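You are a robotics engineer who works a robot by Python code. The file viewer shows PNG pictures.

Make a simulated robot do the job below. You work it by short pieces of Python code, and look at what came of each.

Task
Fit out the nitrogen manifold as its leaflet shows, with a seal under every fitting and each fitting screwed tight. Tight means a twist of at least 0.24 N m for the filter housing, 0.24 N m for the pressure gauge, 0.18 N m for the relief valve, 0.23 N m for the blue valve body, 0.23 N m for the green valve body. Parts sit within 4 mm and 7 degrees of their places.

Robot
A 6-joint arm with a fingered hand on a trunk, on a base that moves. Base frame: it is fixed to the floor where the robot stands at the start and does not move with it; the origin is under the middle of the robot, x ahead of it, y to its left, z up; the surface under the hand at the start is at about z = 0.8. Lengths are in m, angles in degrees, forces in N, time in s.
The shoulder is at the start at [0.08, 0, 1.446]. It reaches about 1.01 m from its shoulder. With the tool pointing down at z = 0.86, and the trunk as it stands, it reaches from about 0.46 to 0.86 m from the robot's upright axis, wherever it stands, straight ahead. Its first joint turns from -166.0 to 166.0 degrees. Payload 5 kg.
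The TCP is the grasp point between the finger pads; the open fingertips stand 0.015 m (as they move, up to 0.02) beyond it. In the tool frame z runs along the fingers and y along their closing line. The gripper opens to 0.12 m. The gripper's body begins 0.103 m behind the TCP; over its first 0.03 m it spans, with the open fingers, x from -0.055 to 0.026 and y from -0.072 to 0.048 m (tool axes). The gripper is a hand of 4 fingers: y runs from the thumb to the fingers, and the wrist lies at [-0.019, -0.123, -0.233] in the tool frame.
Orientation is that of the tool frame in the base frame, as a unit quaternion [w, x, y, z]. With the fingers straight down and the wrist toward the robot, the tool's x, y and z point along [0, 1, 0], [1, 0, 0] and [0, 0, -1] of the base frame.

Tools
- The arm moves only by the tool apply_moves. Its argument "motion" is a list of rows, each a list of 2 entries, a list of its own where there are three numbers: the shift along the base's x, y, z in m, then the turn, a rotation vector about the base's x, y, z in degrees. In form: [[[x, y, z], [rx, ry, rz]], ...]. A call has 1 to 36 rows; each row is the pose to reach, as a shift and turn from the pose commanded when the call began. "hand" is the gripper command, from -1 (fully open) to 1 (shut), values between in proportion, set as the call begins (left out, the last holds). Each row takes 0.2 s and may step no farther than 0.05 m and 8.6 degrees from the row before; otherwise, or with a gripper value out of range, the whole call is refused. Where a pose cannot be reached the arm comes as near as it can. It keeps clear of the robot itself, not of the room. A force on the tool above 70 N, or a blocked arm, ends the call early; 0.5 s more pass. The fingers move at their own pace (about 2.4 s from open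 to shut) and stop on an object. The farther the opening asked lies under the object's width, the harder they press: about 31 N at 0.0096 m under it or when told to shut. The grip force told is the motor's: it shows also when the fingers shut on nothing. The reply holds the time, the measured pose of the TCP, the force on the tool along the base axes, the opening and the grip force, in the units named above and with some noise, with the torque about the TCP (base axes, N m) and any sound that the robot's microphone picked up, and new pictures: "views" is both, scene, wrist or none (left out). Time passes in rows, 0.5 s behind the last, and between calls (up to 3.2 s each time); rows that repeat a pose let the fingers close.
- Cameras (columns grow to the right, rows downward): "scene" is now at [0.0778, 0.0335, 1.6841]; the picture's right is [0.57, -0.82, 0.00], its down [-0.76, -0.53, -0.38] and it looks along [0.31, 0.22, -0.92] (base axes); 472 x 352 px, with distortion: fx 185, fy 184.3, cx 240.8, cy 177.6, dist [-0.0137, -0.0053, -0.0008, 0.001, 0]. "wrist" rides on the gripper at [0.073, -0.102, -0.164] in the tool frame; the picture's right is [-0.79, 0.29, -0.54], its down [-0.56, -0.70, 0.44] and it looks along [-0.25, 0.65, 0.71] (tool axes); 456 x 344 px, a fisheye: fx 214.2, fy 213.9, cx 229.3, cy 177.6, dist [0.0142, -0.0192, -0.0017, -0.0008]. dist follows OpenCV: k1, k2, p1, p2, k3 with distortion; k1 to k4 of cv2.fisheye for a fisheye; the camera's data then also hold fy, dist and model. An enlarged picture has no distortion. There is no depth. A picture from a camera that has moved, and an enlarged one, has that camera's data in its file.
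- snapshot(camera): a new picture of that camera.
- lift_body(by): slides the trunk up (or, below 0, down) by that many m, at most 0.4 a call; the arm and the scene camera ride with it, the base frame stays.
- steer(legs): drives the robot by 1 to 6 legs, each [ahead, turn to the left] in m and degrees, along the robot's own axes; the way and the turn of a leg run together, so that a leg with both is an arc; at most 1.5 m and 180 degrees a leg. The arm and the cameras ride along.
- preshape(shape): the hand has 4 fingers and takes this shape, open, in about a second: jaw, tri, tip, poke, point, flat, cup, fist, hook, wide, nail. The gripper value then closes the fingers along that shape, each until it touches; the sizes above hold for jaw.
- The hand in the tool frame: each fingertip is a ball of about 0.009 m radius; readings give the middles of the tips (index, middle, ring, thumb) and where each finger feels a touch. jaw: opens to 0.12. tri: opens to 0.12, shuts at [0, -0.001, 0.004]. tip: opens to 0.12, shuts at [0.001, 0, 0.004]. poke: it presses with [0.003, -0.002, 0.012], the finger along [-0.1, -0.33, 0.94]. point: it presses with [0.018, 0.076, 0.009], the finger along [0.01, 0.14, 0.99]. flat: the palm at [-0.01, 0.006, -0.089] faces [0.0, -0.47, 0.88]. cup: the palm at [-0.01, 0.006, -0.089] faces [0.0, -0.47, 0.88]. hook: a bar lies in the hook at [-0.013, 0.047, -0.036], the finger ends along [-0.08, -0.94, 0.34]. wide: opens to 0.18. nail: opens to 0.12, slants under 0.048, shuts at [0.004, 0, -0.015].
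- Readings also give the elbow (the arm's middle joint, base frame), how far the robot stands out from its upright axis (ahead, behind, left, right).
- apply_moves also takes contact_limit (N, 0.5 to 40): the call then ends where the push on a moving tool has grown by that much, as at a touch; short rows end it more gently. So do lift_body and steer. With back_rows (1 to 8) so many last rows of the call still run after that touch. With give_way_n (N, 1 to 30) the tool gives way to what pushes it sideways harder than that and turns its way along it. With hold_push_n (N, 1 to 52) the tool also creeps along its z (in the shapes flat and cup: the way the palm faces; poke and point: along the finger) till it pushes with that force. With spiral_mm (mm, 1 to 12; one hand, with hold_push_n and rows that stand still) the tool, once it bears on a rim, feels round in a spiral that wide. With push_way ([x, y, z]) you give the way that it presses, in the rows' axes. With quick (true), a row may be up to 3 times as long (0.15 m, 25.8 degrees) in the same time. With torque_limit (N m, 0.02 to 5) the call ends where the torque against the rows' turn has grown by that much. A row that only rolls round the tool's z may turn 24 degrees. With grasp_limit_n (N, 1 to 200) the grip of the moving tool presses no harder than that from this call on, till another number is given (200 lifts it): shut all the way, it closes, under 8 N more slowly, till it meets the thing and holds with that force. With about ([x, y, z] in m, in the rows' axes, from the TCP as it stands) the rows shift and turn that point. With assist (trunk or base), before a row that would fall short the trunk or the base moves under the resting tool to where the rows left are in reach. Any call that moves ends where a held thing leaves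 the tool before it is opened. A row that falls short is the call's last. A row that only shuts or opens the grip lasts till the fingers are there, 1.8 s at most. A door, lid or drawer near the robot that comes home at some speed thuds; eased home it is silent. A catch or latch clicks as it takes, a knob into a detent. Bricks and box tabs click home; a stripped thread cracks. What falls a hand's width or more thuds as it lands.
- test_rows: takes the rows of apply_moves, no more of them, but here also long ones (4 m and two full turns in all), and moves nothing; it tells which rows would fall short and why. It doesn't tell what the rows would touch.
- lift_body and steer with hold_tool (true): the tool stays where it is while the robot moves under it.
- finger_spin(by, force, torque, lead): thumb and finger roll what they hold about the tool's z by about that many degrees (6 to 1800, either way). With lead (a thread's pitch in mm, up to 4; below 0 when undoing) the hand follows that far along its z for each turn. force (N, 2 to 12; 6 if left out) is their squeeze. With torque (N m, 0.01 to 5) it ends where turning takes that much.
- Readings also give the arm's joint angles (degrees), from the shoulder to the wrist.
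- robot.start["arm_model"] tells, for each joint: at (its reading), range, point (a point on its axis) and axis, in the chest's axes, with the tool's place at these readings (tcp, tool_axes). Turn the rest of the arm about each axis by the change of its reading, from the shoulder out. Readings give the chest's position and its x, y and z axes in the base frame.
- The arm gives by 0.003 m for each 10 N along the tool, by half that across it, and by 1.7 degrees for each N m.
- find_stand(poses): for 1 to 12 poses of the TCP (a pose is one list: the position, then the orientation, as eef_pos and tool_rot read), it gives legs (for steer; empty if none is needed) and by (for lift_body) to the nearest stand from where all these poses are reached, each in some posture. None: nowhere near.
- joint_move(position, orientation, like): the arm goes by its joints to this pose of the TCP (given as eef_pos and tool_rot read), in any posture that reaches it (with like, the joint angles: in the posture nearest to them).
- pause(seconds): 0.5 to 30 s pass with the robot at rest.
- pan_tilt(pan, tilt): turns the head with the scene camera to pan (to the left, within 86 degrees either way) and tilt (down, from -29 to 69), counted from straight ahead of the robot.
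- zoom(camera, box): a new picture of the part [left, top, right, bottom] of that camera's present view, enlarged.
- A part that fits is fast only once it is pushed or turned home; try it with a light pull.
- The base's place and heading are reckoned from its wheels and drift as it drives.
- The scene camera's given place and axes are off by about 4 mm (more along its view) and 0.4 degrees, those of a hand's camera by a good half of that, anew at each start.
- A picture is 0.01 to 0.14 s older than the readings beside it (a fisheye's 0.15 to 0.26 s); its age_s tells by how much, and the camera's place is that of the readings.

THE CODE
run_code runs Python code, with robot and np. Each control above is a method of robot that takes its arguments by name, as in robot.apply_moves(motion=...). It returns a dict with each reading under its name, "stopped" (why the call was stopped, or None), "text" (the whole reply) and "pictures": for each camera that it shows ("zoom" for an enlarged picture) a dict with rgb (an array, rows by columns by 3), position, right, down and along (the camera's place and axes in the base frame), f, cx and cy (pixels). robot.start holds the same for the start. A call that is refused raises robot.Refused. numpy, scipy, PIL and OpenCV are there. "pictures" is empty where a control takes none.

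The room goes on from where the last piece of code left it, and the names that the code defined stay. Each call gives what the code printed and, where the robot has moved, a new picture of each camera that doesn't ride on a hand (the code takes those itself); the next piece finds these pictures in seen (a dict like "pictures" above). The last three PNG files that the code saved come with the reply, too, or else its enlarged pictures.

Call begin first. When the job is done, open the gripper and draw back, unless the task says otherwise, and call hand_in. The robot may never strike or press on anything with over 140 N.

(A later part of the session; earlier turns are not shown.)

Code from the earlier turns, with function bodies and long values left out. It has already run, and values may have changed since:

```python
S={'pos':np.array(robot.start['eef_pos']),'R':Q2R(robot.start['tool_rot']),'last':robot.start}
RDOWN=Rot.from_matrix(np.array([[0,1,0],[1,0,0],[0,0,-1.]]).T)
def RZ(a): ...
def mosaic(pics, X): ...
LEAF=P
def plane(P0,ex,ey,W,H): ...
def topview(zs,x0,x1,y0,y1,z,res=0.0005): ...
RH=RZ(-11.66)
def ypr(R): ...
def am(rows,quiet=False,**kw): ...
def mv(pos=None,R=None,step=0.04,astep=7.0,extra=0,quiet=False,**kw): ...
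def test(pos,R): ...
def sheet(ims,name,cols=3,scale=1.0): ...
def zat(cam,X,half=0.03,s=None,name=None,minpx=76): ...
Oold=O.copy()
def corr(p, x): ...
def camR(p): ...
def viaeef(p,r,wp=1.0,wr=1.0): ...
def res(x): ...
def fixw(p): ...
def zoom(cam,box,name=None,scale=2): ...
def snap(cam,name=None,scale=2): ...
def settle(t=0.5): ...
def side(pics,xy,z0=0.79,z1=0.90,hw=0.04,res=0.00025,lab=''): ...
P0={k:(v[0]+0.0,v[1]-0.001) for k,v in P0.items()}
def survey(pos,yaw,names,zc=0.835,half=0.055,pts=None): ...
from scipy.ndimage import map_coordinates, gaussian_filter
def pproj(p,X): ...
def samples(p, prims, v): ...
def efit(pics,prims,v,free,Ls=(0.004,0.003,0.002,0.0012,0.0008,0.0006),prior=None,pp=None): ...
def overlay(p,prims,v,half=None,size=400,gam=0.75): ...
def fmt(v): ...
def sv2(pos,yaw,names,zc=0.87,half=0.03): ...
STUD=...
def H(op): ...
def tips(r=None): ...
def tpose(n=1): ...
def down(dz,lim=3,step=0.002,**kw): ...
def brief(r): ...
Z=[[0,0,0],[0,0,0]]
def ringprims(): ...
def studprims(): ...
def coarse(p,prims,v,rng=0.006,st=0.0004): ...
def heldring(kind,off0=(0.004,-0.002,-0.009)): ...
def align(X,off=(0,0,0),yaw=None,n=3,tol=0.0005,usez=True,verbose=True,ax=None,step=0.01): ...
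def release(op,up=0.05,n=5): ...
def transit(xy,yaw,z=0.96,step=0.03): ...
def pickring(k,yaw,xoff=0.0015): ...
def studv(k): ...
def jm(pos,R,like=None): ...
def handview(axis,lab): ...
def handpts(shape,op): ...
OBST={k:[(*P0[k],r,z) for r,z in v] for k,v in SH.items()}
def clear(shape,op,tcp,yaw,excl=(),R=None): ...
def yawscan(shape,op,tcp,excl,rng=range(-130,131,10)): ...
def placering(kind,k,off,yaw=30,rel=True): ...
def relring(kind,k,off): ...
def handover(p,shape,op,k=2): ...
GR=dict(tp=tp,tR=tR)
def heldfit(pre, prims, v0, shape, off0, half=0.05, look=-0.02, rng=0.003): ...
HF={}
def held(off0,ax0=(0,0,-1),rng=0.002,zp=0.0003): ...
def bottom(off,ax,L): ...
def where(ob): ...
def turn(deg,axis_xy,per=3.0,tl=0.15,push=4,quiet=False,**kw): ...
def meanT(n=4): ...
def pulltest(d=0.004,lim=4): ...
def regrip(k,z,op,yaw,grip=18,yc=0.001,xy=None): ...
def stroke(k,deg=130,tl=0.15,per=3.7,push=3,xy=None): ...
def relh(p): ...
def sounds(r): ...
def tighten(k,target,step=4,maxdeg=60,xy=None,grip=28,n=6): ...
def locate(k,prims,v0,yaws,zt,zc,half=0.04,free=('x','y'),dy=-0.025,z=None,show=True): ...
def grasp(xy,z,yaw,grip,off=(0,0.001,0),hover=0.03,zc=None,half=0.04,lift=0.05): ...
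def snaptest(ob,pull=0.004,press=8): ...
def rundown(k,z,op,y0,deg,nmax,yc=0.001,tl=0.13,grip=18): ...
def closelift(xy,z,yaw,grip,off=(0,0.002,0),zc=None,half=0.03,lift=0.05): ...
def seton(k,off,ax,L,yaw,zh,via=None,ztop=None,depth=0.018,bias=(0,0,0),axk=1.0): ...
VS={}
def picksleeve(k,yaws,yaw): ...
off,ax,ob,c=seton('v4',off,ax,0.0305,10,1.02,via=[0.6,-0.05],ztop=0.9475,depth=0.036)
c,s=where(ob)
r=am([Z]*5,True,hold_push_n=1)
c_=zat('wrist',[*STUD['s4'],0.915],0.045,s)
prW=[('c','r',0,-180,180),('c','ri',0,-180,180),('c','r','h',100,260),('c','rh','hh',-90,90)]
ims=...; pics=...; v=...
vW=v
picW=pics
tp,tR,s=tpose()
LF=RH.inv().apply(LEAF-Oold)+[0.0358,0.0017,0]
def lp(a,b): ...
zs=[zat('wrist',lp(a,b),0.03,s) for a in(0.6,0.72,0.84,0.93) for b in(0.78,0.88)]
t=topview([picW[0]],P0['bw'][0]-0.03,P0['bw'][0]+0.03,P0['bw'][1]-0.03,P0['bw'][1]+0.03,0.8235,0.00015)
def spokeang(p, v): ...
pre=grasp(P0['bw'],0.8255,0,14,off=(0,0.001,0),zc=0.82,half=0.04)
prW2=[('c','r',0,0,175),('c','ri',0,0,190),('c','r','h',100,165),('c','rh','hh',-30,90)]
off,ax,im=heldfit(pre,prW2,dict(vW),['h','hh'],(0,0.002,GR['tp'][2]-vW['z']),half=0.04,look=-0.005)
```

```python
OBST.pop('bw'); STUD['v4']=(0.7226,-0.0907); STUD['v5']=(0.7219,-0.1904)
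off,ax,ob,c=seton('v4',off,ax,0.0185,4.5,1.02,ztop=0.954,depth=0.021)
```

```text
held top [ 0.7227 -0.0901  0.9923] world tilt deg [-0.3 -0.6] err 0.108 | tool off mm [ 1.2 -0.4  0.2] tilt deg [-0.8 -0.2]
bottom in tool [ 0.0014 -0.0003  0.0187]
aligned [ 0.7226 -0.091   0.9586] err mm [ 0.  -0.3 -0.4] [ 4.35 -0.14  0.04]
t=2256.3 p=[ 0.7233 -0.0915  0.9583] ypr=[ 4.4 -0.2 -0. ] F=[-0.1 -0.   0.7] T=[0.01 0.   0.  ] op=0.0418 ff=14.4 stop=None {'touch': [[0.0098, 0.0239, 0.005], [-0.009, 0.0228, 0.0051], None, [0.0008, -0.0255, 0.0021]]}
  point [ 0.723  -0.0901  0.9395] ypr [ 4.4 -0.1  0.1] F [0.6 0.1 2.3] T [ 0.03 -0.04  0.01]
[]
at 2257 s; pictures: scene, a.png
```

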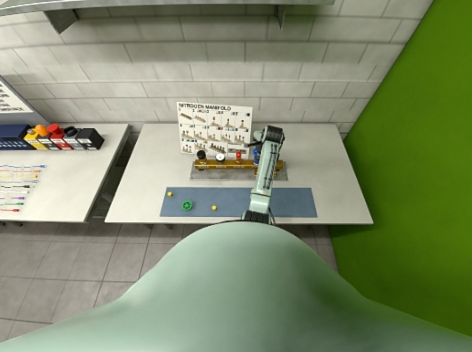

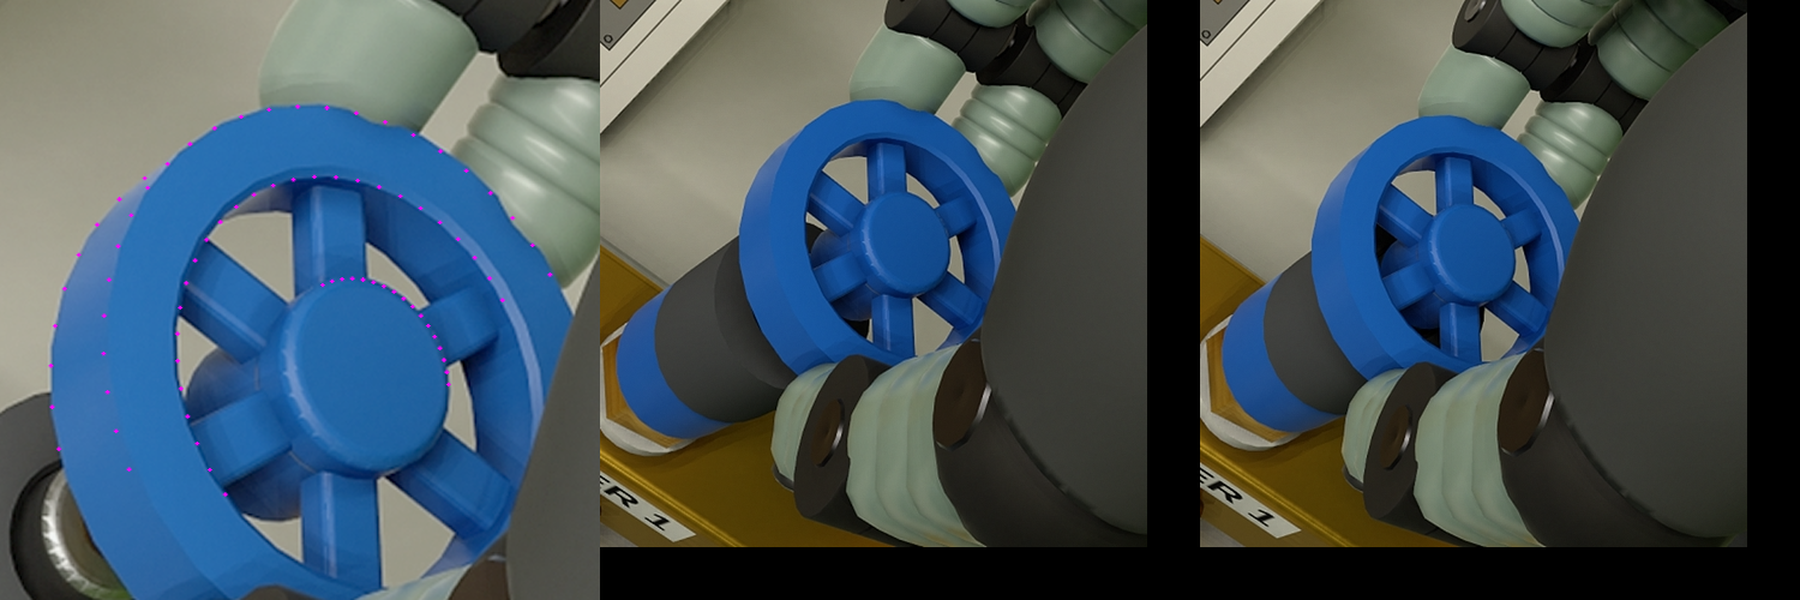

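```python
r=am([Z]*10,hold_push_n=8); c,s=where(ob); print(sounds(r))
r=am([Z]*6,True,hold_push_n=1); print(sounds(r))
snaptest(ob,press=7)
off2,ax2,im=held(off,ax); sheet([im],'a.png')
```

```text
t=2259.0 p=[ 0.7238 -0.0916  0.9578] ypr=[ 4.4  0.1 -0.1] F=[2.2 0.4 8.3] T=[ 0.05 -0.03  0.  ] op=0.0426 ff=14.7 stop=None {'mean force': [1.48, -0.15, 7.11], 'touch': [[0.0117, 0.024, 0.0051], [-0.0085, 0.0232, 0.005], None, [0.0003, -0.0243, 0.0032]], 'heard': 'snap'}
  point [ 0.7233 -0.0908  0.939 ] ypr [4.4 0.2 0. ] F [0.8 0.6 8.6] T [-0.   -0.03  0.04]
['heard: snap']
[]
  point [ 0.7238 -0.0904  0.9398] ypr [ 4.3 -0.1  0.1] F [ 0.6 -1.6  0.9] T [-0.01 -0.01  0.  ]
  point [ 0.7238 -0.0902  0.9399] ypr [ 4.3 -0.1  0.1] F [ 0.8 -2.5 -0.8] T [ 0.03 -0.08  0.  ]
  point [ 0.723  -0.0908  0.9402] ypr [ 4.4 -0.2  0.2] F [-0.2 -0.9 -3.3] T [-0.02 -0.06  0.02]
pull [-0.2 -0.9 -3.3] rose 0.3 []
  point [ 0.7239 -0.0906  0.9389] ypr [4.3 0.2 0.2] F [-0.1  0.1  7.1] T [0.02 0.06 0.05]
[]
held top [ 0.7237 -0.0901  0.9589] world tilt deg [-0.4 -0.1] err 0.115 | tool off mm [ 1.6 -0.   0.2] tilt deg [-0.1 -0.5]
at 2270 s; pictures: scene, a.png
```

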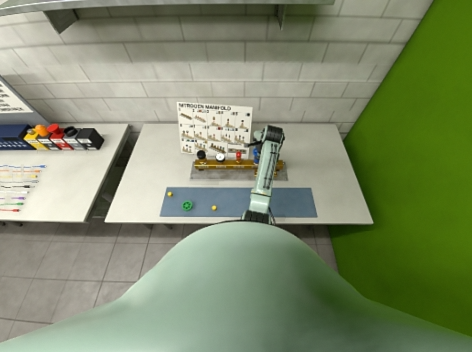

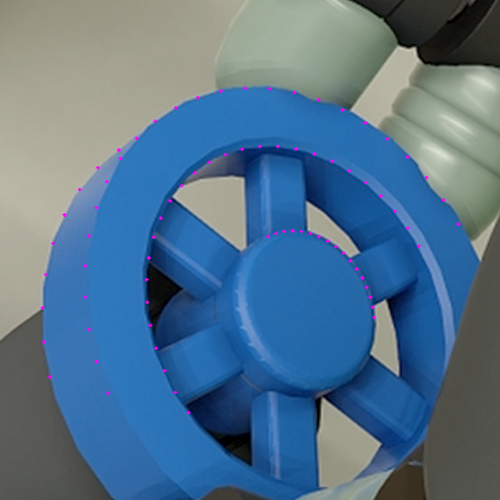

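```python
release(0.066,0.06)
OBST['V4']=[(*STUD['s4'],0.026,0.961)]
transit([0.6,0.05],10,z=1.02)
v,pics,ims=locate('gw',prW,dict(vW,x=P0['gw'][0],y=P0['gw'][1]),(-20,80),0.885,0.815,half=0.04,free=('x','y','z'))
P0['gw']=(v['x'],v['y']); ang=np.mean([spokeang(p,v) for p in pics]); print(ang)
yg=60; print(clear('tri',0.066,[*P0['gw'],0.825],yg,('gw',)))
pre=grasp(P0['gw'],0.8255,yg,14,off=(0,0.001,0),zc=0.82,half=0.04)
v=dict(v,z=0.8255)
off,ax,im=heldfit(pre,prW2,dict(v),['h','hh'],(0,0.002,GR['tp'][2]-v['z']),half=0.04,look=-0.005)
print('spokes now',spokeang(HF['p'],HF['cur']),ypr(HF['p']['tR']))
sheet(ims+[HF['pre'],im],'a.png',cols=4,scale=0.9)
```

```text
gw x=0.4787 y=0.2749 z=0.8260 r=26.0 ri=19.0 h=-10.6 rh=8.8 hh=0.6 err=0.128
-1.8033083987607421
(np.float64(0.043276395086300594), 'yA')
aligned [0.4787 0.2752 0.8265] err mm [-0.   0.3  1. ] [60.08  0.03 -0.06]
t=2296.7 p=[0.4777 0.2748 0.8271] ypr=[60.2  0.   0. ] F=[-0.7 -0.1  0.8] T=[-0.03  0.04  0.  ] op=0.043 ff=14.1 stop=None {'mean force': [0.05, 0.0, 0.4], 'touch': [[0.0097, 0.0232, 0.0048], [-0.0102, 0.0239, 0.0046], None, [-0.0001, -0.0256, 0.0038]]}
t=2299.7 p=[0.4771 0.2754 0.8769] ypr=[60.2  0.1 -0.1] F=[ 0.7 -0.4 -1.2] T=[ 0.01 -0.02  0.  ] op=0.043 ff=14.2 stop=None {'mean force': [-0.09, -0.06, -0.12], 'touch': [[0.01, 0.0232, 0.0045], [-0.0092, 0.0243, 0.005], None, [0.001, -0.026, 0.0042]]}
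pre x=0.4802 y=0.2755 z=0.8255 r=26.0 ri=19.0 h=-10.2 rh=8.8 hh=1.0 err=0.098
held top [0.4777 0.2748 0.8759] world tilt deg [-0.2  0.8] err 0.092 | tool off mm [-0.8  0.1  1.4] tilt deg [0.5 0.5]
spokes now -3.8306827902946075 [60.1915  0.083  -0.1139]
at 2300 s; pictures: scene, a.png
```

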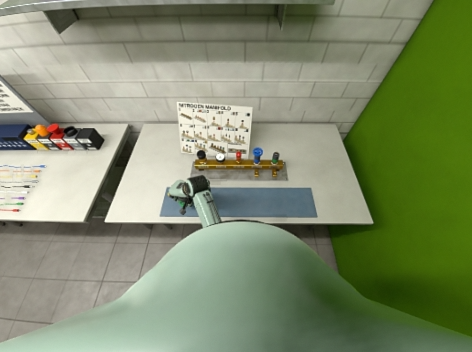

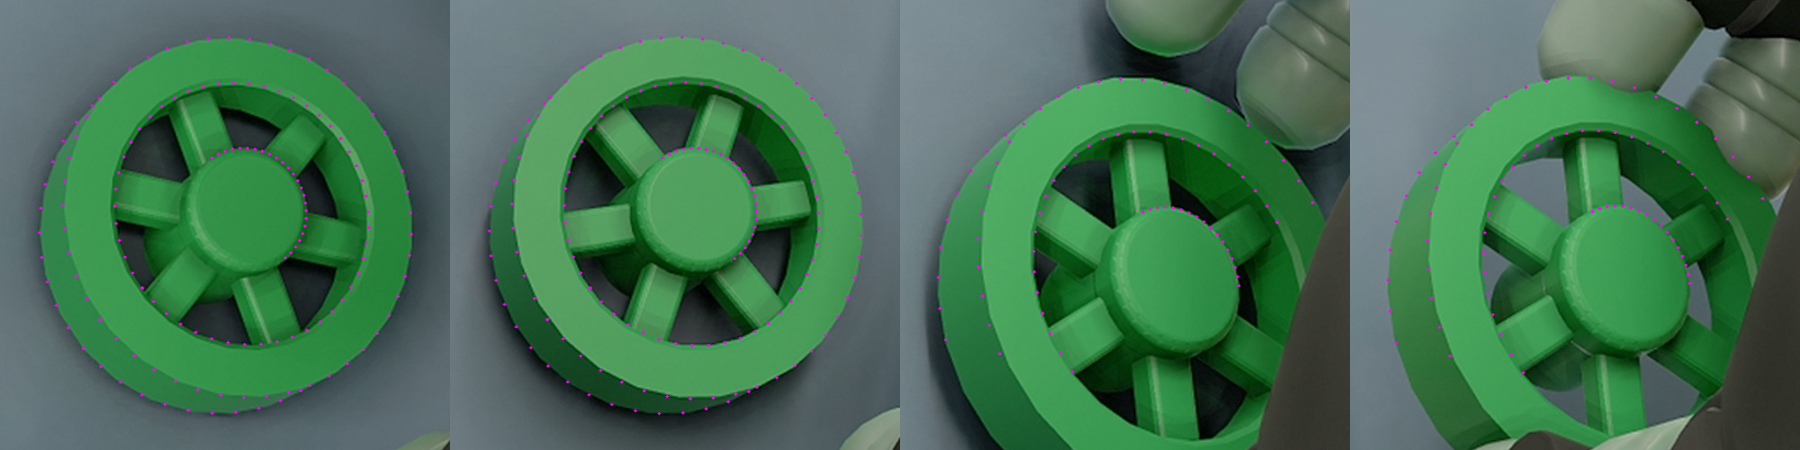

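```python
OBST.pop('gw')
off,ax,ob,c=seton('v5',off,ax,0.0185,1.5,1.03,via=[0.6,-0.05],ztop=0.954,depth=0.021)
if c[2]<0.944:
    r=am([Z]*10,hold_push_n=8); c,s=where(ob); print(sounds(r))
    r=am([Z]*6,True,hold_push_n=1); print(sounds(r))
    snaptest(ob,press=7)
    off2,ax2,im=held(off,ax); sheet([im],'b.png')
```

```text
held top [ 0.7224 -0.19    0.9913] world tilt deg [-0.3 -1. ] err 0.084 | tool off mm [-0.9  0.   1.5] tilt deg [-0.8 -0.2]
bottom in tool [-0.0006  0.0001  0.0199]
aligned [ 0.7223 -0.1903  0.9591] err mm [0.4 0.1 0.1] [ 1.65 -0.17 -1.02]
t=2315.0 p=[ 0.7211 -0.1893  0.9701] ypr=[ 1.7 -0.2 -1. ] F=[ 1.4 -0.3 -1. ] T=[ 0.01 -0.03  0.  ] op=0.0425 ff=14.1 stop=stopped in row 11: the force on the tool changed by as much as was ask {'touch': [[0.0102, 0.024, 0.0049], [-0.0097, 0.0237, 0.005], None, [0.0003, -0.0259, 0.0041]]}
  point [ 0.7216 -0.1902  0.951 ] ypr [ 1.6 -0.2 -1. ] F [ 1.2 -0.6 -0.8] T [ 0.02 -0.02 -0.01]
[]
at 2316 s; pictures: scene, a.png
```

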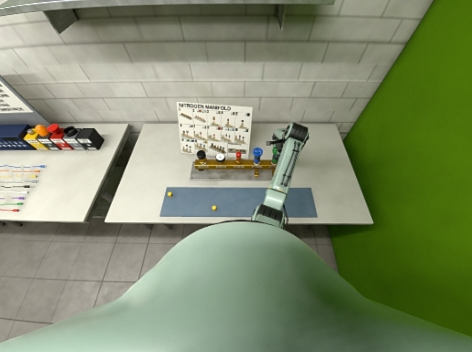

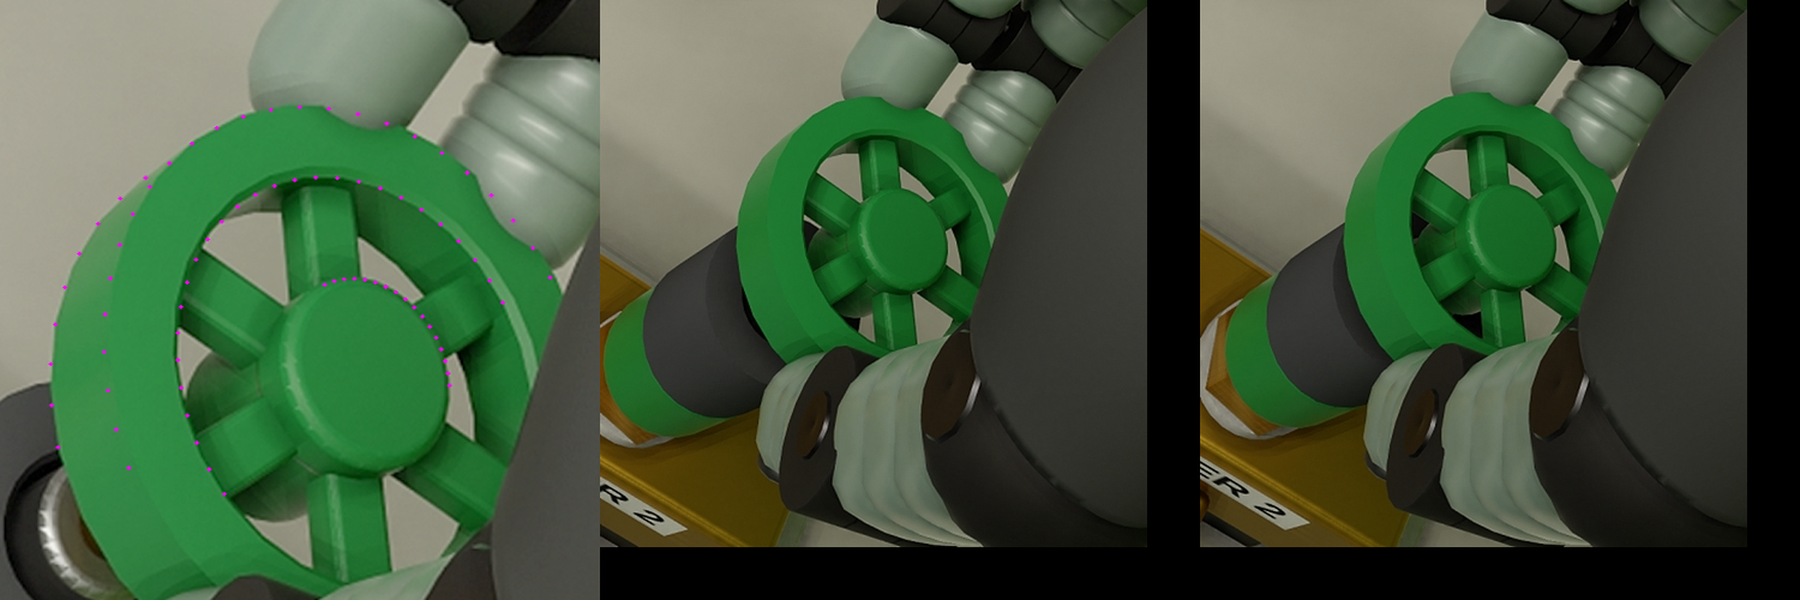

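```python
mv(S['pos']+[0.0009,-0.0003,0.0005],quiet=True)
r=down(0.013,4.5,0.001); c,s=where(ob); print(sounds(r))
if c[2]>0.944:
    r=am([Z]*10,hold_push_n=5,spiral_mm=2); c,s=where(ob); print(sounds(r))
if c[2]<0.944:
    r=am([Z]*10,hold_push_n=8); c,s=where(ob); print(sounds(r))
    r=am([Z]*6,True,hold_push_n=1); print(sounds(r))
    snaptest(ob,press=7)
off2,ax2,im=held(off,ax); sheet([im],'b.png')
```

```text
t=2318.8 p=[ 0.7209 -0.1892  0.9596] ypr=[ 1.8 -0.2 -1. ] F=[-0.1 -0.   2.5] T=[-0.   -0.04  0.  ] op=0.043 ff=13.8 stop=None {'touch': [[0.0085, 0.023, 0.0045], [-0.0088, 0.0241, 0.0044], None, [0.0005, -0.0259, 0.0032]]}
  point [ 0.7217 -0.1906  0.9401] ypr [ 1.7 -0.1 -1. ] F [ 0.1 -0.   3. ] T [-0.    0.01 -0.02]
[]
t=2321.6 p=[ 0.7212 -0.189   0.9591] ypr=[ 1.8 -0.1 -1.1] F=[-1.4  0.3  6.4] T=[ 0.02 -0.01  0.03] op=0.0435 ff=14.2 stop=None {'mean force': [-0.42, 0.55, 6.83], 'touch': [[0.01, 0.0225, 0.0048], [-0.0095, 0.0243, 0.004], None, [0.0006, -0.0262, 0.0032]], 'heard': 'snap'}
  point [ 0.7215 -0.1901  0.9392] ypr [ 1.7 -0.  -1. ] F [-0.4 -0.1  7.6] T [ 0.03 -0.    0.04]
['heard: snap']
[]
  point [ 0.7218 -0.1903  0.9404] ypr [ 1.8 -0.2 -1.1] F [-0.5  0.1  1. ] T [ 0.01 -0.05  0.03]
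  point [ 0.7219 -0.1904  0.9411] ypr [ 1.8 -0.2 -1.1] F [-0.   0.2 -1.1] T [0.   0.   0.05]
  point [ 0.7219 -0.1908  0.9413] ypr [ 1.8 -0.2 -1. ] F [-0.8  0.3 -3.8] T [0.01 0.01 0.08]
pull [-0.8  0.3 -3.8] rose 1.0 []
  point [ 0.7215 -0.1912  0.9398] ypr [ 1.7 -0.  -1. ] F [-2.   0.6  5.8] T [0.05 0.02 0.04]
[]
held top [ 0.7219 -0.1903  0.959 ] world tilt deg [-0.4 -0. ] err 0.091 | tool off mm [-0.3  0.1  1.5] tilt deg [-1.  -0.6]
at 2332 s; pictures: scene, b.png
```

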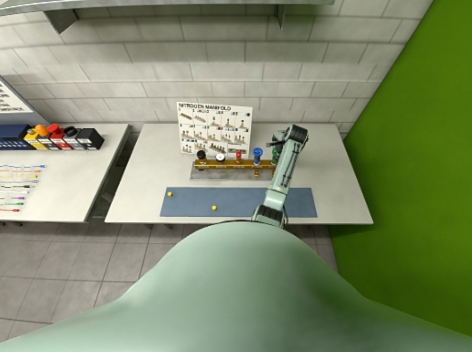

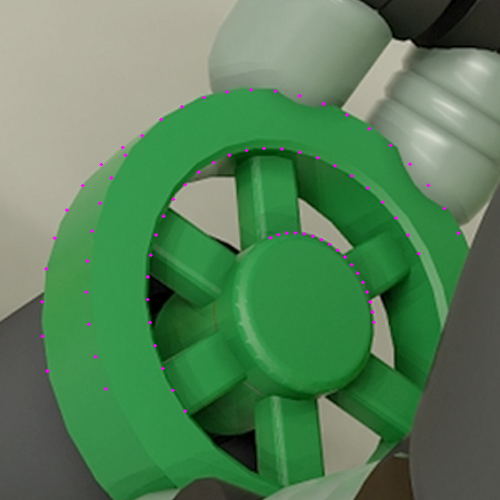

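```python
release(0.066,0.06)
OBST['V4']=[(*STUD['s4'],0.018,0.936),(*STUD['s4'],0.026,0.961)]; OBST['V5']=[(*STUD['s5'],0.018,0.936),(*STUD['s5'],0.026,0.961)]
OBST['bar']=[(0.7239+0.0122*(y-0.009),y,0.020,0.8625) for y in np.arange(-0.22,0.24,0.01)]
_hp=handpts
def handpts(shape,op):
    extra=[(x,y,z,0.012) for x in(-0.045,-0.02,0.0,0.017) for (y,z) in((0.035,-0.095),(0.015,-0.10),(-0.01,-0.11),(-0.035,-0.115),(-0.06,-0.12),(0.03,-0.13))]
    return np.vstack([_hp(shape,op),extra])
def clear(shape,op,tcp,yaw,excl=(),R=None):
    hp=handpts(shape,op); X=np.array(tcp)+(RZ(yaw)*RDOWN if R is None else R).apply(hp[:,:3]); best=(1,None)
    for k,cs in OBST.items():
        if k in excl: continue
        for x,y,r,z in cs:
            dr=np.hypot(X[:,0]-x,X[:,1]-y)-r; dz=X[:,2]-z
            d=(np.hypot(np.maximum(dr,0),np.maximum(dz,0))+np.minimum(np.maximum(dr,dz),0)-hp[:,3]).min()
            if d<best[0]: best=(d,k)
    return best
for n in('n1','n2'):
    for sh in('tri','tip'): print(n,sh,end=' '); yawscan(sh,0.032,[*STUD[n],0.857],(),range(-140,141,10))
    for y in(-90,-100,-110,-120): print(n,y,test([*STUD[n],0.857],y)[:100])
```

```text
n1 tri () -140:-4 -130:-0 -120:3 -110:5 -100:7 -90:8 -80:5 -70:3 -60:-2 -50:-8 -40:-13 -30:-15 -20:-17 -10:-17 0:-23 10:-32 20:-28 30:-19 40:-25 50:-25 60:-22 70:-22 80:-22 90:-17 100:-9 110:-8 120:-6 130:-5 140:-5
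n1 tip () -140:-4 -130:-0 -120:3 -110:5 -100:7 -90:8 -80:5 -70:3 -60:-2 -50:-8 -40:-13 -30:-15 -20:-15 -10:-16 0:-15 10:-12 20:-16 30:-19 40:-25 50:-25 60:-22 70:-22 80:-22 90:-17 100:-9 110:-8 120:-6 130:-5 140:-5
n1 -90 every row is in reach
n1 -100 every row is in reach
n1 -110 every row is in reach
n1 -120 every row is in reach
n2 tri () -140:-4 -130:0 -120:4 -110:6 -100:7 -90:9 -80:6 -70:3 -60:-2 -50:-8 -40:-13 -30:-15 -20:-17 -10:-16 0:-23 10:-31 20:-27 30:-18 40:-25 50:-25 60:-22 70:-22 80:-22 90:-17 100:-9 110:-8 120:-6 130:-5 140:-5
n2 tip () -140:-4 -130:0 -120:4 -110:6 -100:7 -90:9 -80:6 -70:3 -60:-2 -50:-8 -40:-13 -30:-15 -20:-14 -10:-15 0:-15 10:-11 20:-15 30:-18 40:-25 50:-25 60:-22 70:-22 80:-22 90:-17 100:-9 110:-8 120:-6 130:-5 140:-5
n2 -90 every row is in reach
n2 -100 every row is in reach
n2 -110 every row is in reach
n2 -120 every row is in reach
at 2336 s; pictures: scene
```

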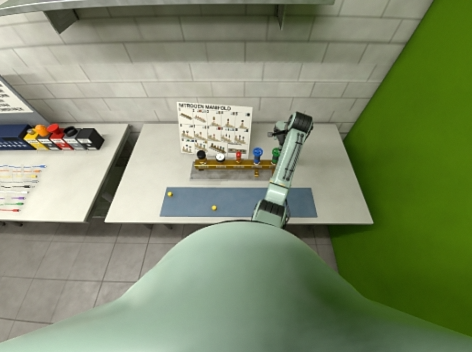

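```python
mv(hand=H(0.034),extra=2,quiet=True)
NP={'n1':[],'n2':[]}
def lookn(pos,yaw,ks):
    mv(pos,yaw,step=0.02,extra=1,quiet=True); tp,tR,s=tpose()
    for k in ks: NP[k].append(zat('wrist',[*STUD[k],0.847],0.025,s))
transit([0.61,-0.22],0,z=1.02)
print(clear('tri',0.034,[0.61,-0.23,0.92],10)); lookn([0.61,-0.23,0.92],10,['n2','n1'])
lookn([0.61,-0.12,0.92],-20,['n1','n2'])
mv([0.60,-0.13,0.92],-90,quiet=True); print(clear('tri',0.034,[0.63,-0.11,0.92],-90)); lookn([0.63,-0.11,0.92],-90,['n1'])
lookn([0.63,-0.21,0.92],-90,['n2'])
prN=[('c','r',-0.001,-80,80),('s','r',-0.013,-0.003),('c','r','h',100,260)]
ims=[]
for k in NP:
    v0=dict(x=STUD[k][0],y=STUD[k][1],z=0.855,r=0.0059,h=-0.015)
    v=efit(NP[k],prN,v0,list(v0),Ls=(0.0015,0.001,0.0007,0.0005)); print(k,fmt(v)); ims+=[overlay(p,prN,v,half=110) for p in NP[k]]; VS[k]=v
sheet(ims,'a.png',cols=3,scale=1.1)
```

```text
(np.float64(0.03203546556020814), 'V5')
(np.float64(0.05303502108113899), 'V5')
n1 x=0.6608 y=-0.0899 z=0.8541 r=6.0 h=-14.8 err=0.171
n2 x=0.6594 y=-0.1902 z=0.8539 r=6.0 h=-14.4 err=0.059
at 2349 s; pictures: scene, a.png
```

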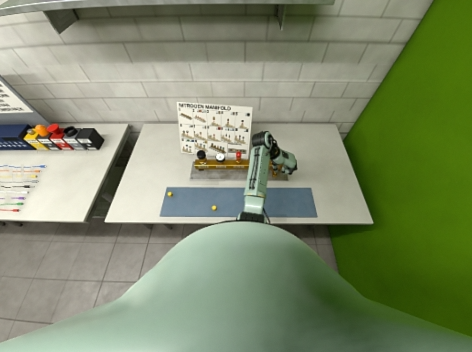

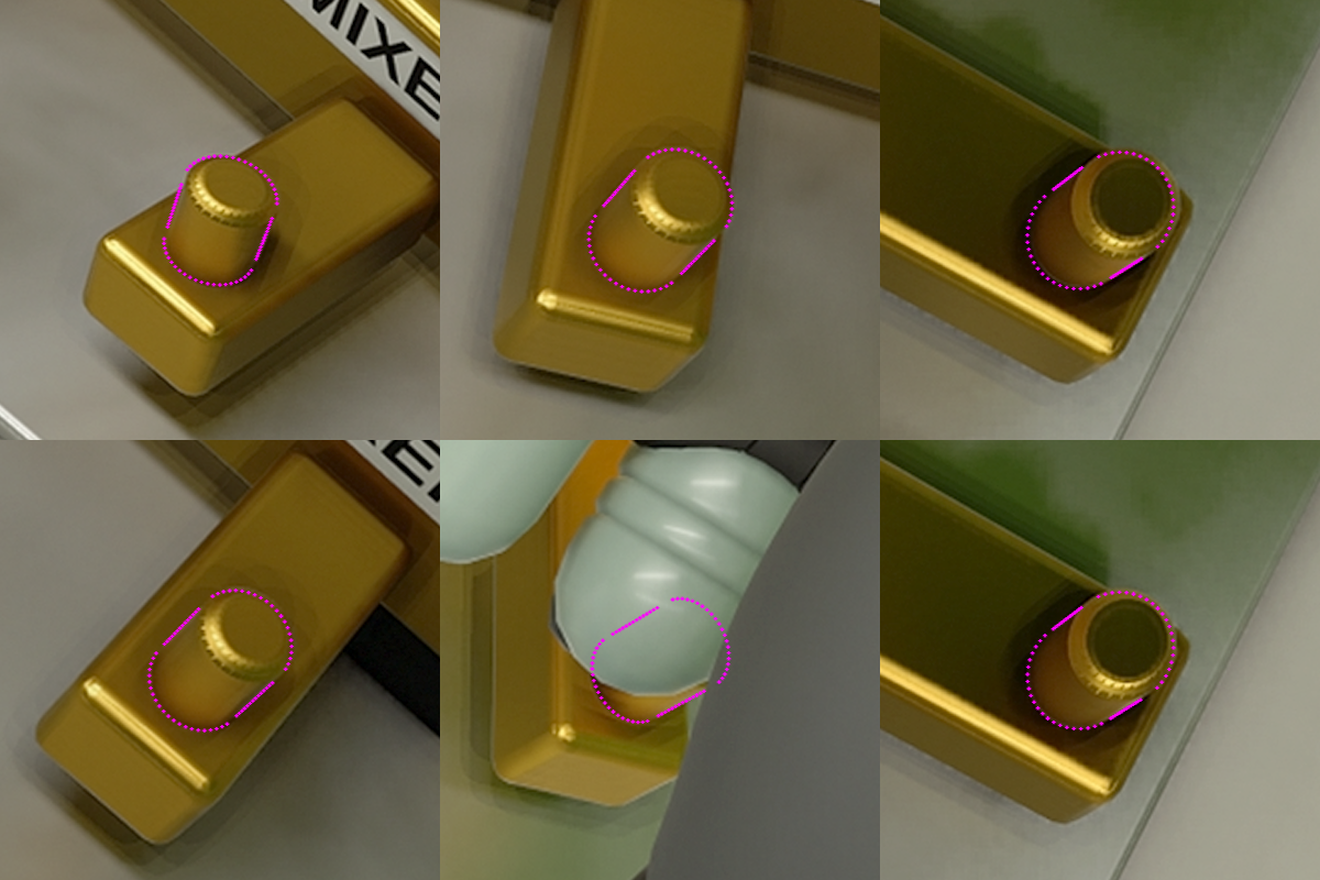

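```python
STUD['n1']=(0.6608,-0.0898); STUD['n2']=(0.6595,-0.1900)
mv([0.58,-0.18,0.93],-70,quiet=True); mv([0.55,0.0,0.95],-30,quiet=True)
prY=[('c','r',-0.0015,-90,90),('s','r',-0.019,-0.004),('c','r','h',100,260),('c','rt',0,-180,180)]
prY2=[('c','r',-0.0015,-60,90),('s','r',-0.019,-0.004,(1,)),('c','r','h',100,160),('c','rt',0,-100,190)]
def locy(k,yaws):
    pics=[]
    for yaw in yaws:
        xy=np.array(P0[k])+RZ(yaw).apply([0,-0.025,0])[:2]
        mv([*xy,max(S['pos'][2],0.9)],yaw,quiet=True); mv([*xy,0.885],yaw,step=0.02,extra=1,quiet=True)
        tp,tR,s=tpose(); pics.append(zat('wrist',[*P0[k],0.82],0.03,s))
    v0=dict(x=P0[k][0],y=P0[k][1],z=0.830,r=0.0103,rt=0.0083,h=-0.022)
    vs=[coarse(p,prY,v0,0.005) for p in pics]; v=dict(v0,x=np.mean([u['x'] for u in vs]),y=np.mean([u['y'] for u in vs]))
    v=efit(pics,prY,v,list(v0),Ls=(0.002,0.0015,0.001,0.0007,0.0005)); print(k,fmt(v)); P0[k]=(v['x'],v['y'])
    return v,[overlay(p,prY,v,size=450) for p in pics]
vY,ims=locy('yB',(-35,55))
sheet(ims,'b.png')
```

```text
yB x=0.4669 y=0.1344 z=0.8289 r=10.4 rt=8.7 h=-22.6 err=0.088
at 2359 s; pictures: scene, b.png
```

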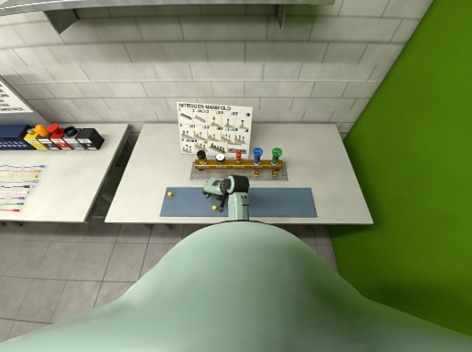

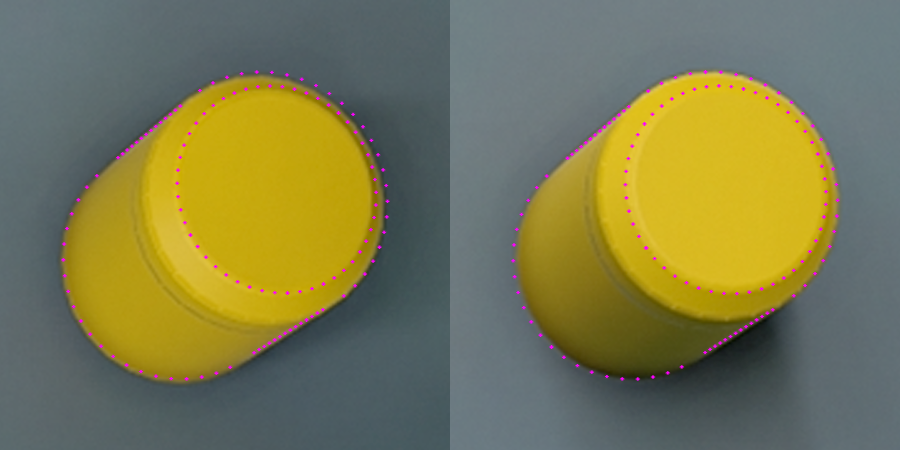

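```python
vY=dict(vY,z=0.8293,rt=0.0082)
pre=grasp(P0['yB'],0.8255,20,11,off=(0,0.002,0),zc=0.82,half=0.03)
off,ax,im=heldfit(pre,prY2,dict(vY),['h','rt'],(0,0.002,GR['tp'][2]-vY['z']),half=0.03,look=-0.008)
sheet([HF['pre'],im],'a.png',scale=1.2); print(tips())
```

```text
aligned [0.4676 0.1341 0.8254] err mm [ 0.7 -0.3 -0.1] [20.29  0.14  0.05]
t=2372.1 p=[0.4657 0.1333 0.8261] ypr=[20.4  0.   0. ] F=[-0.3  0.4 -0.1] T=[ 0.02  0.   -0.01] op=0.0124 ff=11.0 stop=None {'mean force': [0.13, 0.04, -0.11], 'touch': [[0.0072, 0.0091, 0.0039], [-0.0068, 0.0096, 0.0044], None, [0.0009, -0.0065, 0.0029]]}
t=2375.2 p=[0.4635 0.134  0.8758] ypr=[20.4  0.   0. ] F=[1.  0.2 0.7] T=[ 0.01 -0.01  0.  ] op=0.0104 ff=11.0 stop=None {'mean force': [-0.03, 0.21, 0.04], 'touch': [[0.0076, 0.0098, 0.0044], [-0.0082, 0.0093, 0.0035], None, [0.0001, -0.0068, 0.0033]]}
pre x=0.4678 y=0.1347 z=0.8293 r=10.4 rt=8.6 h=-22.1 err=0.081
held top [0.4672 0.1357 0.8792] world tilt deg [2.4 1.4] err 0.093 | tool off mm [-0.1  3.6 -3.8] tilt deg [0.5 2.8]
[[ 0.0105  0.0139  0.0051]
 [-0.0114  0.0146  0.004 ]
 [-0.0335 -0.0053 -0.0779]
 [-0.0001 -0.0155  0.0027]]
at 2376 s; pictures: scene, a.png
```

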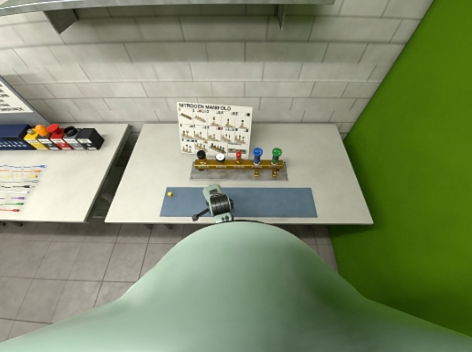

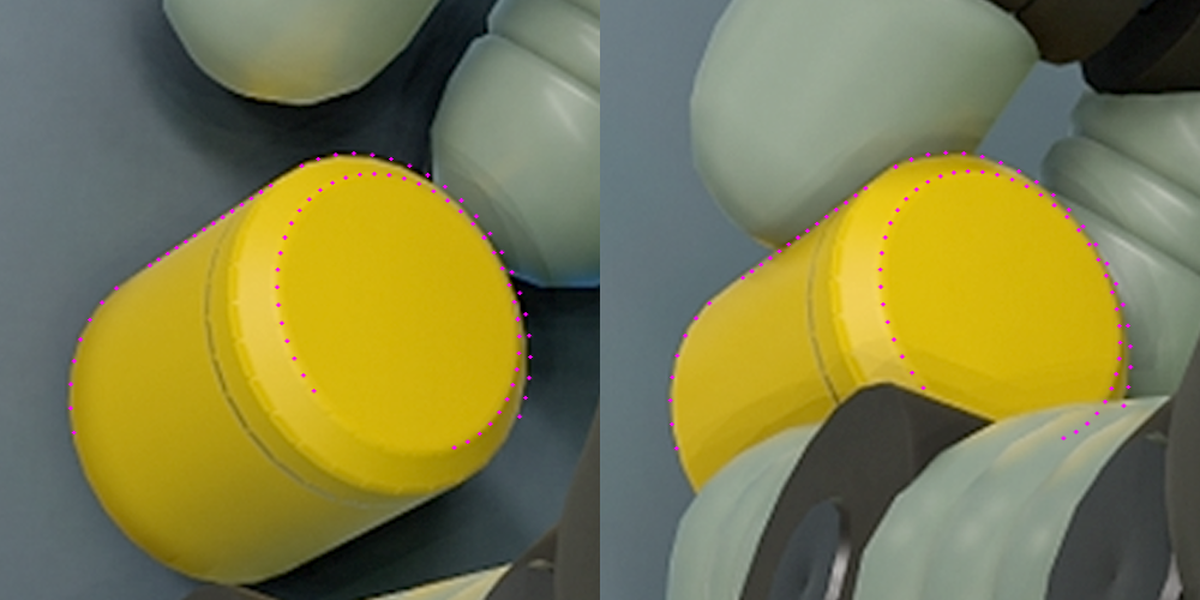

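```python
OBST.pop('yB')
def approachn(k,off,ax):
    mv([*S['pos'][:2],0.95],step=0.02,quiet=True); mv([0.56,0.0,0.95],-40,step=0.025,quiet=True); mv([0.59,STUD[k][1],0.93],-90,step=0.02,quiet=True)
    mv([0.60,STUD[k][1],0.893],-90,step=0.01,quiet=True)
    off,ax,im1=held(off,ax); ob=bottom(off,ax,0.0223); print(ob)
    r=mv(np.array([*STUD[k],0.8745])-(RZ(-90)*RDOWN).apply(ob),-90,step=0.004,contact_limit=3); assert not r['stopped']
    off,ax,im1=held(off,ax); ob=bottom(off,ax,0.0223); print(ob)
    return off,ax,ob,im1
off,ax,ob,im1=approachn('n2',off,ax)
sheet([im1,zoom('wrist',[60,60,340,340]),zat('scene',[0.68,-0.17,0.93],0.09)],'a.png',scale=1.25)
```

```text
held top [ 0.5996 -0.194   0.8978] world tilt deg [-1.8 -3. ] err 0.101 | tool off mm [-1.   3.8 -3.8] tilt deg [-1.6  3. ]
[-0.0004  0.0026  0.0185]
t=2386.9 p=[ 0.6596 -0.1866  0.8921] ypr=[-90.2   0.1   0.1] F=[-0.4 -0.9 -0.2] T=[ 0.   -0.01  0.01] op=0.0103 ff=10.8 stop=None {'touch': [[0.0061, 0.009, 0.0037], [-0.0082, 0.0086, 0.0033], None, [-0.0004, -0.007, 0.0034]]}
held top [ 0.6602 -0.1896  0.8961] world tilt deg [-0.7 -2.5] err 0.094 | tool off mm [-0.4  3.4 -3.8] tilt deg [-0.5  2.3]
[-0.0002  0.0025  0.0185]
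at 2387 s; pictures: scene, a.png
```

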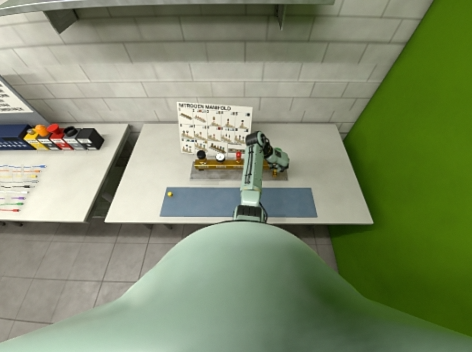

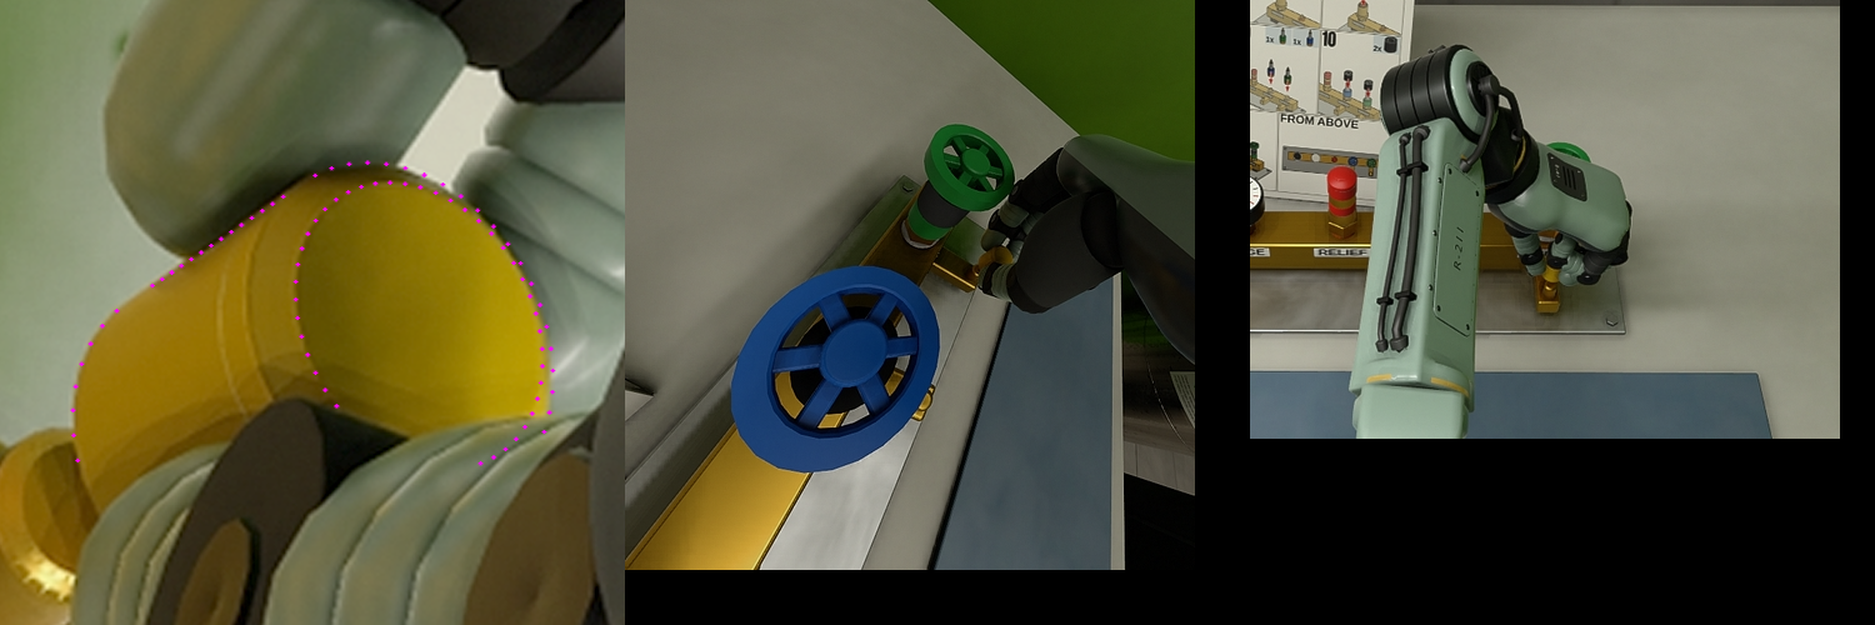

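```python
def pushn(k,off,ax,ob):
    r=mv(S['pos']-[0,0,0.012],step=0.002,contact_limit=3,quiet=True); assert not r['stopped']
    s=align([*STUD[k],0.8595],ob,-90,ax=ax*[0.7,0.8,1],n=4,step=0.003); a=zat('wrist',[*STUD[k],0.86],0.03,s)
    r=down(0.021,4,0.001); c,s=where(ob); print(sounds(r))
    b=zat('wrist',[*STUD[k],0.85],0.03,s)
    sheet([a,b,zoom('wrist',[60,60,340,340])],'a.png',scale=1.25)
    return c
c=pushn('n2',off,ax,ob)
```

```text
aligned [ 0.6592 -0.19    0.8598] err mm [-0.3 -0.   0.3] [-90.22  -0.22  -1.8 ]
t=2398.4 p=[ 0.6593 -0.1871  0.8575] ypr=[-90.2  -0.2  -1.9] F=[ 0.6 -0.1  2.5] T=[ 0.03 -0.01  0.  ] op=0.0104 ff=10.9 stop=None {'touch': [[0.0063, 0.0107, 0.0045], [-0.0083, 0.0087, 0.0043], None, [0.0, -0.0075, 0.0028]]}
  point [ 0.6596 -0.19    0.8387] ypr [-90.2  -0.2  -1.8] F [-0.1  0.4  1.8] T [-0.03 -0.01  0.01]
[]
at 2399 s; pictures: scene, a.png
```

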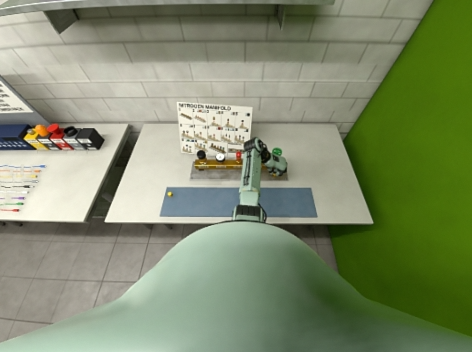

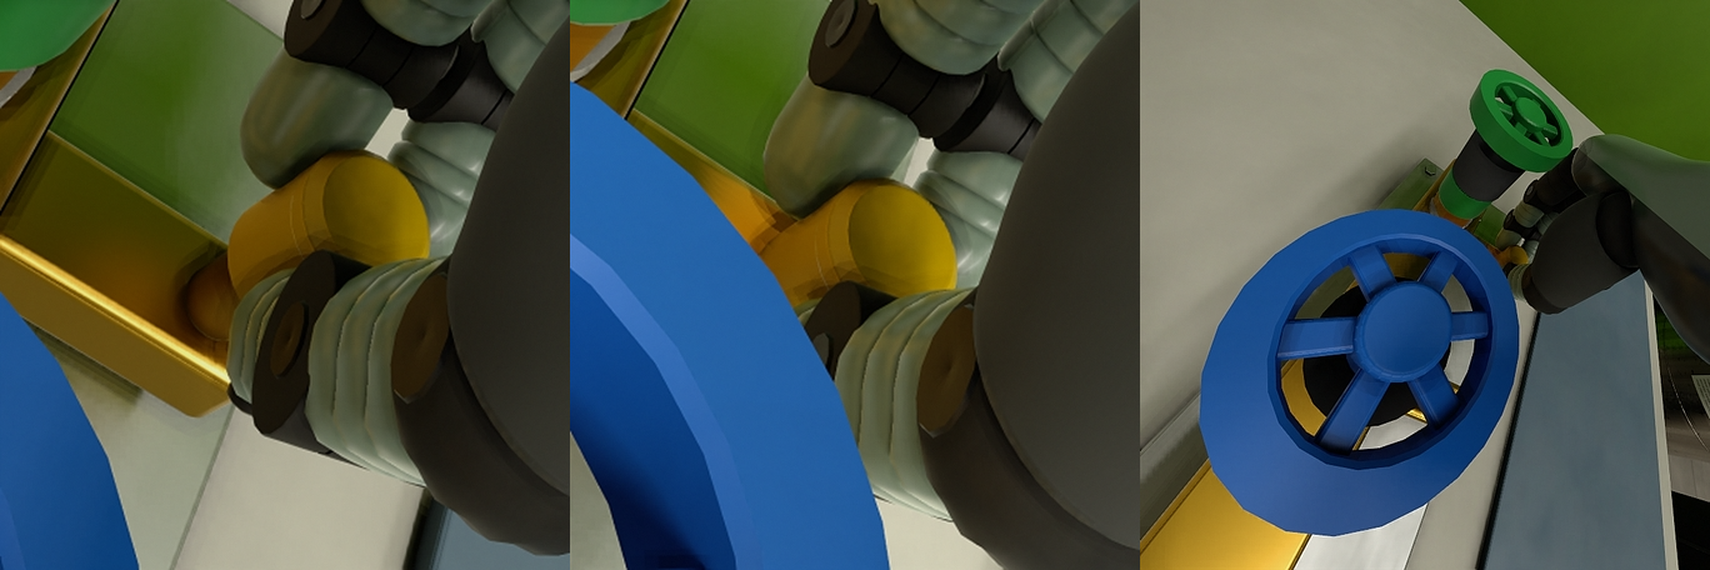

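```python
r=am([Z]*10,hold_push_n=7); c,s=where(ob); print(sounds(r))
r=am([Z]*6,True,hold_push_n=1); print(sounds(r))
snaptest(ob,press=6)
```

```text
t=2401.1 p=[ 0.6601 -0.1871  0.8559] ypr=[-90.3  -0.5  -1.9] F=[-1.4  0.4  7. ] T=[ 0.05 -0.01 -0.03] op=0.0107 ff=10.9 stop=None {'mean force': [-0.52, 0.06, 6.03], 'touch': [[0.0058, 0.0096, 0.0042], [-0.0079, 0.0078, 0.0041], None, [0.0003, -0.0078, 0.0033]]}
  point [ 0.6597 -0.1903  0.8376] ypr [-90.3  -0.5  -1.9] F [-1.3  0.4  7. ] T [ 0.04 -0.02  0.01]
[]
[]
  point [ 0.6595 -0.1897  0.838 ] ypr [-90.3  -0.6  -1.9] F [-0.2 -1.2  2. ] T [-0.01 -0.03  0.04]
  point [ 0.659  -0.1901  0.8375] ypr [-90.2  -0.6  -1.8] F [ 0.4 -1.  -0.5] T [-0.01 -0.01  0.  ]
  point [ 0.659  -0.1909  0.8404] ypr [-90.2  -0.7  -1.9] F [-0.1 -0.5 -0.1] T [ 0.04 -0.02  0.01]
  point [ 0.6603 -0.1904  0.8417] ypr [-90.2  -0.6  -1.8] F [ 0.1 -0.2 -0.2] T [-0.04 -0.01  0.01]
  point [ 0.6588 -0.1906  0.8424] ypr [-90.2  -0.7  -1.9] F [ 1.  -0.9 -0.5] T [ 0.   -0.02 -0.02]
pull [ 1.  -0.9 -0.5] rose 4.5 []
  point [ 0.6588 -0.1907  0.8375] ypr [-90.3  -0.5  -2. ] F [-1.4  0.2  5.3] T [-0.   -0.03  0.02]
[]
at 2414 s; pictures: scene
```

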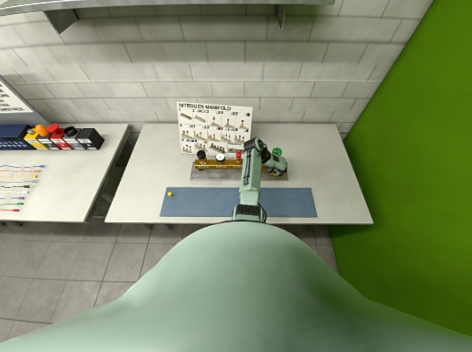

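```python
am([Z]*4,True,hand=1,grasp_limit_n=22)
for f in(12,18):
    r=am([Z]*10,hold_push_n=f); c,s=where(ob); print(sounds(r))
    if sounds(r): break
r=am([Z]*8,True,hold_push_n=1); print(sounds(r))
snaptest(ob,press=6)
tp,tR,s=tpose()
sheet([zat('wrist',[*STUD['n2'],0.855],0.03,s),zat('scene',[*STUD['n2'],0.855],0.03,minpx=40)],'a.png',scale=1.6)
```

```text
t=2416.9 p=[ 0.6594 -0.1873  0.8558] ypr=[-90.3  -0.4  -2. ] F=[-0.2  0.9 13.3] T=[0.02 0.02 0.04] op=0.0102 ff=22.2 stop=None {'mean force': [-0.44, 0.94, 10.46], 'touch': [[0.0077, 0.0074, 0.0033], [-0.0086, 0.0083, 0.0031], None, [-0.0002, -0.0079, 0.0034]], 'heard': 'snap'}
  point [ 0.659  -0.1908  0.837 ] ypr [-90.3  -0.4  -2.1] F [-0.4  0.9 12.4] T [ 0.01 -0.01  0.01]
['heard: snap']
[]
  point [ 0.6588 -0.1905  0.8377] ypr [-90.3  -0.7  -1.9] F [-1.8  0.4  2.3] T [-0.04  0.03 -0.03]
  point [ 0.6588 -0.1901  0.8378] ypr [-90.3  -0.7  -1.9] F [-2.7 -1.5  0.7] T [-0.05  0.06 -0.04]
  point [ 0.6588 -0.1901  0.8379] ypr [-90.3  -0.7  -1.8] F [-2.6 -0.4 -1.4] T [-0.06  0.03 -0.01]
  point [ 0.6588 -0.1901  0.8381] ypr [-90.3  -0.7  -1.8] F [-2.4  0.  -3.4] T [ 0.    0.04 -0.04]
pull [-2.4  0.  -3.4] rose 0.3 []
  point [ 0.6583 -0.1908  0.8377] ypr [-90.3  -0.6  -2. ] F [-2.2  0.6  4.6] T [-0.02  0.1  -0.02]
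[]
at 2429 s; pictures: scene, a.png
```

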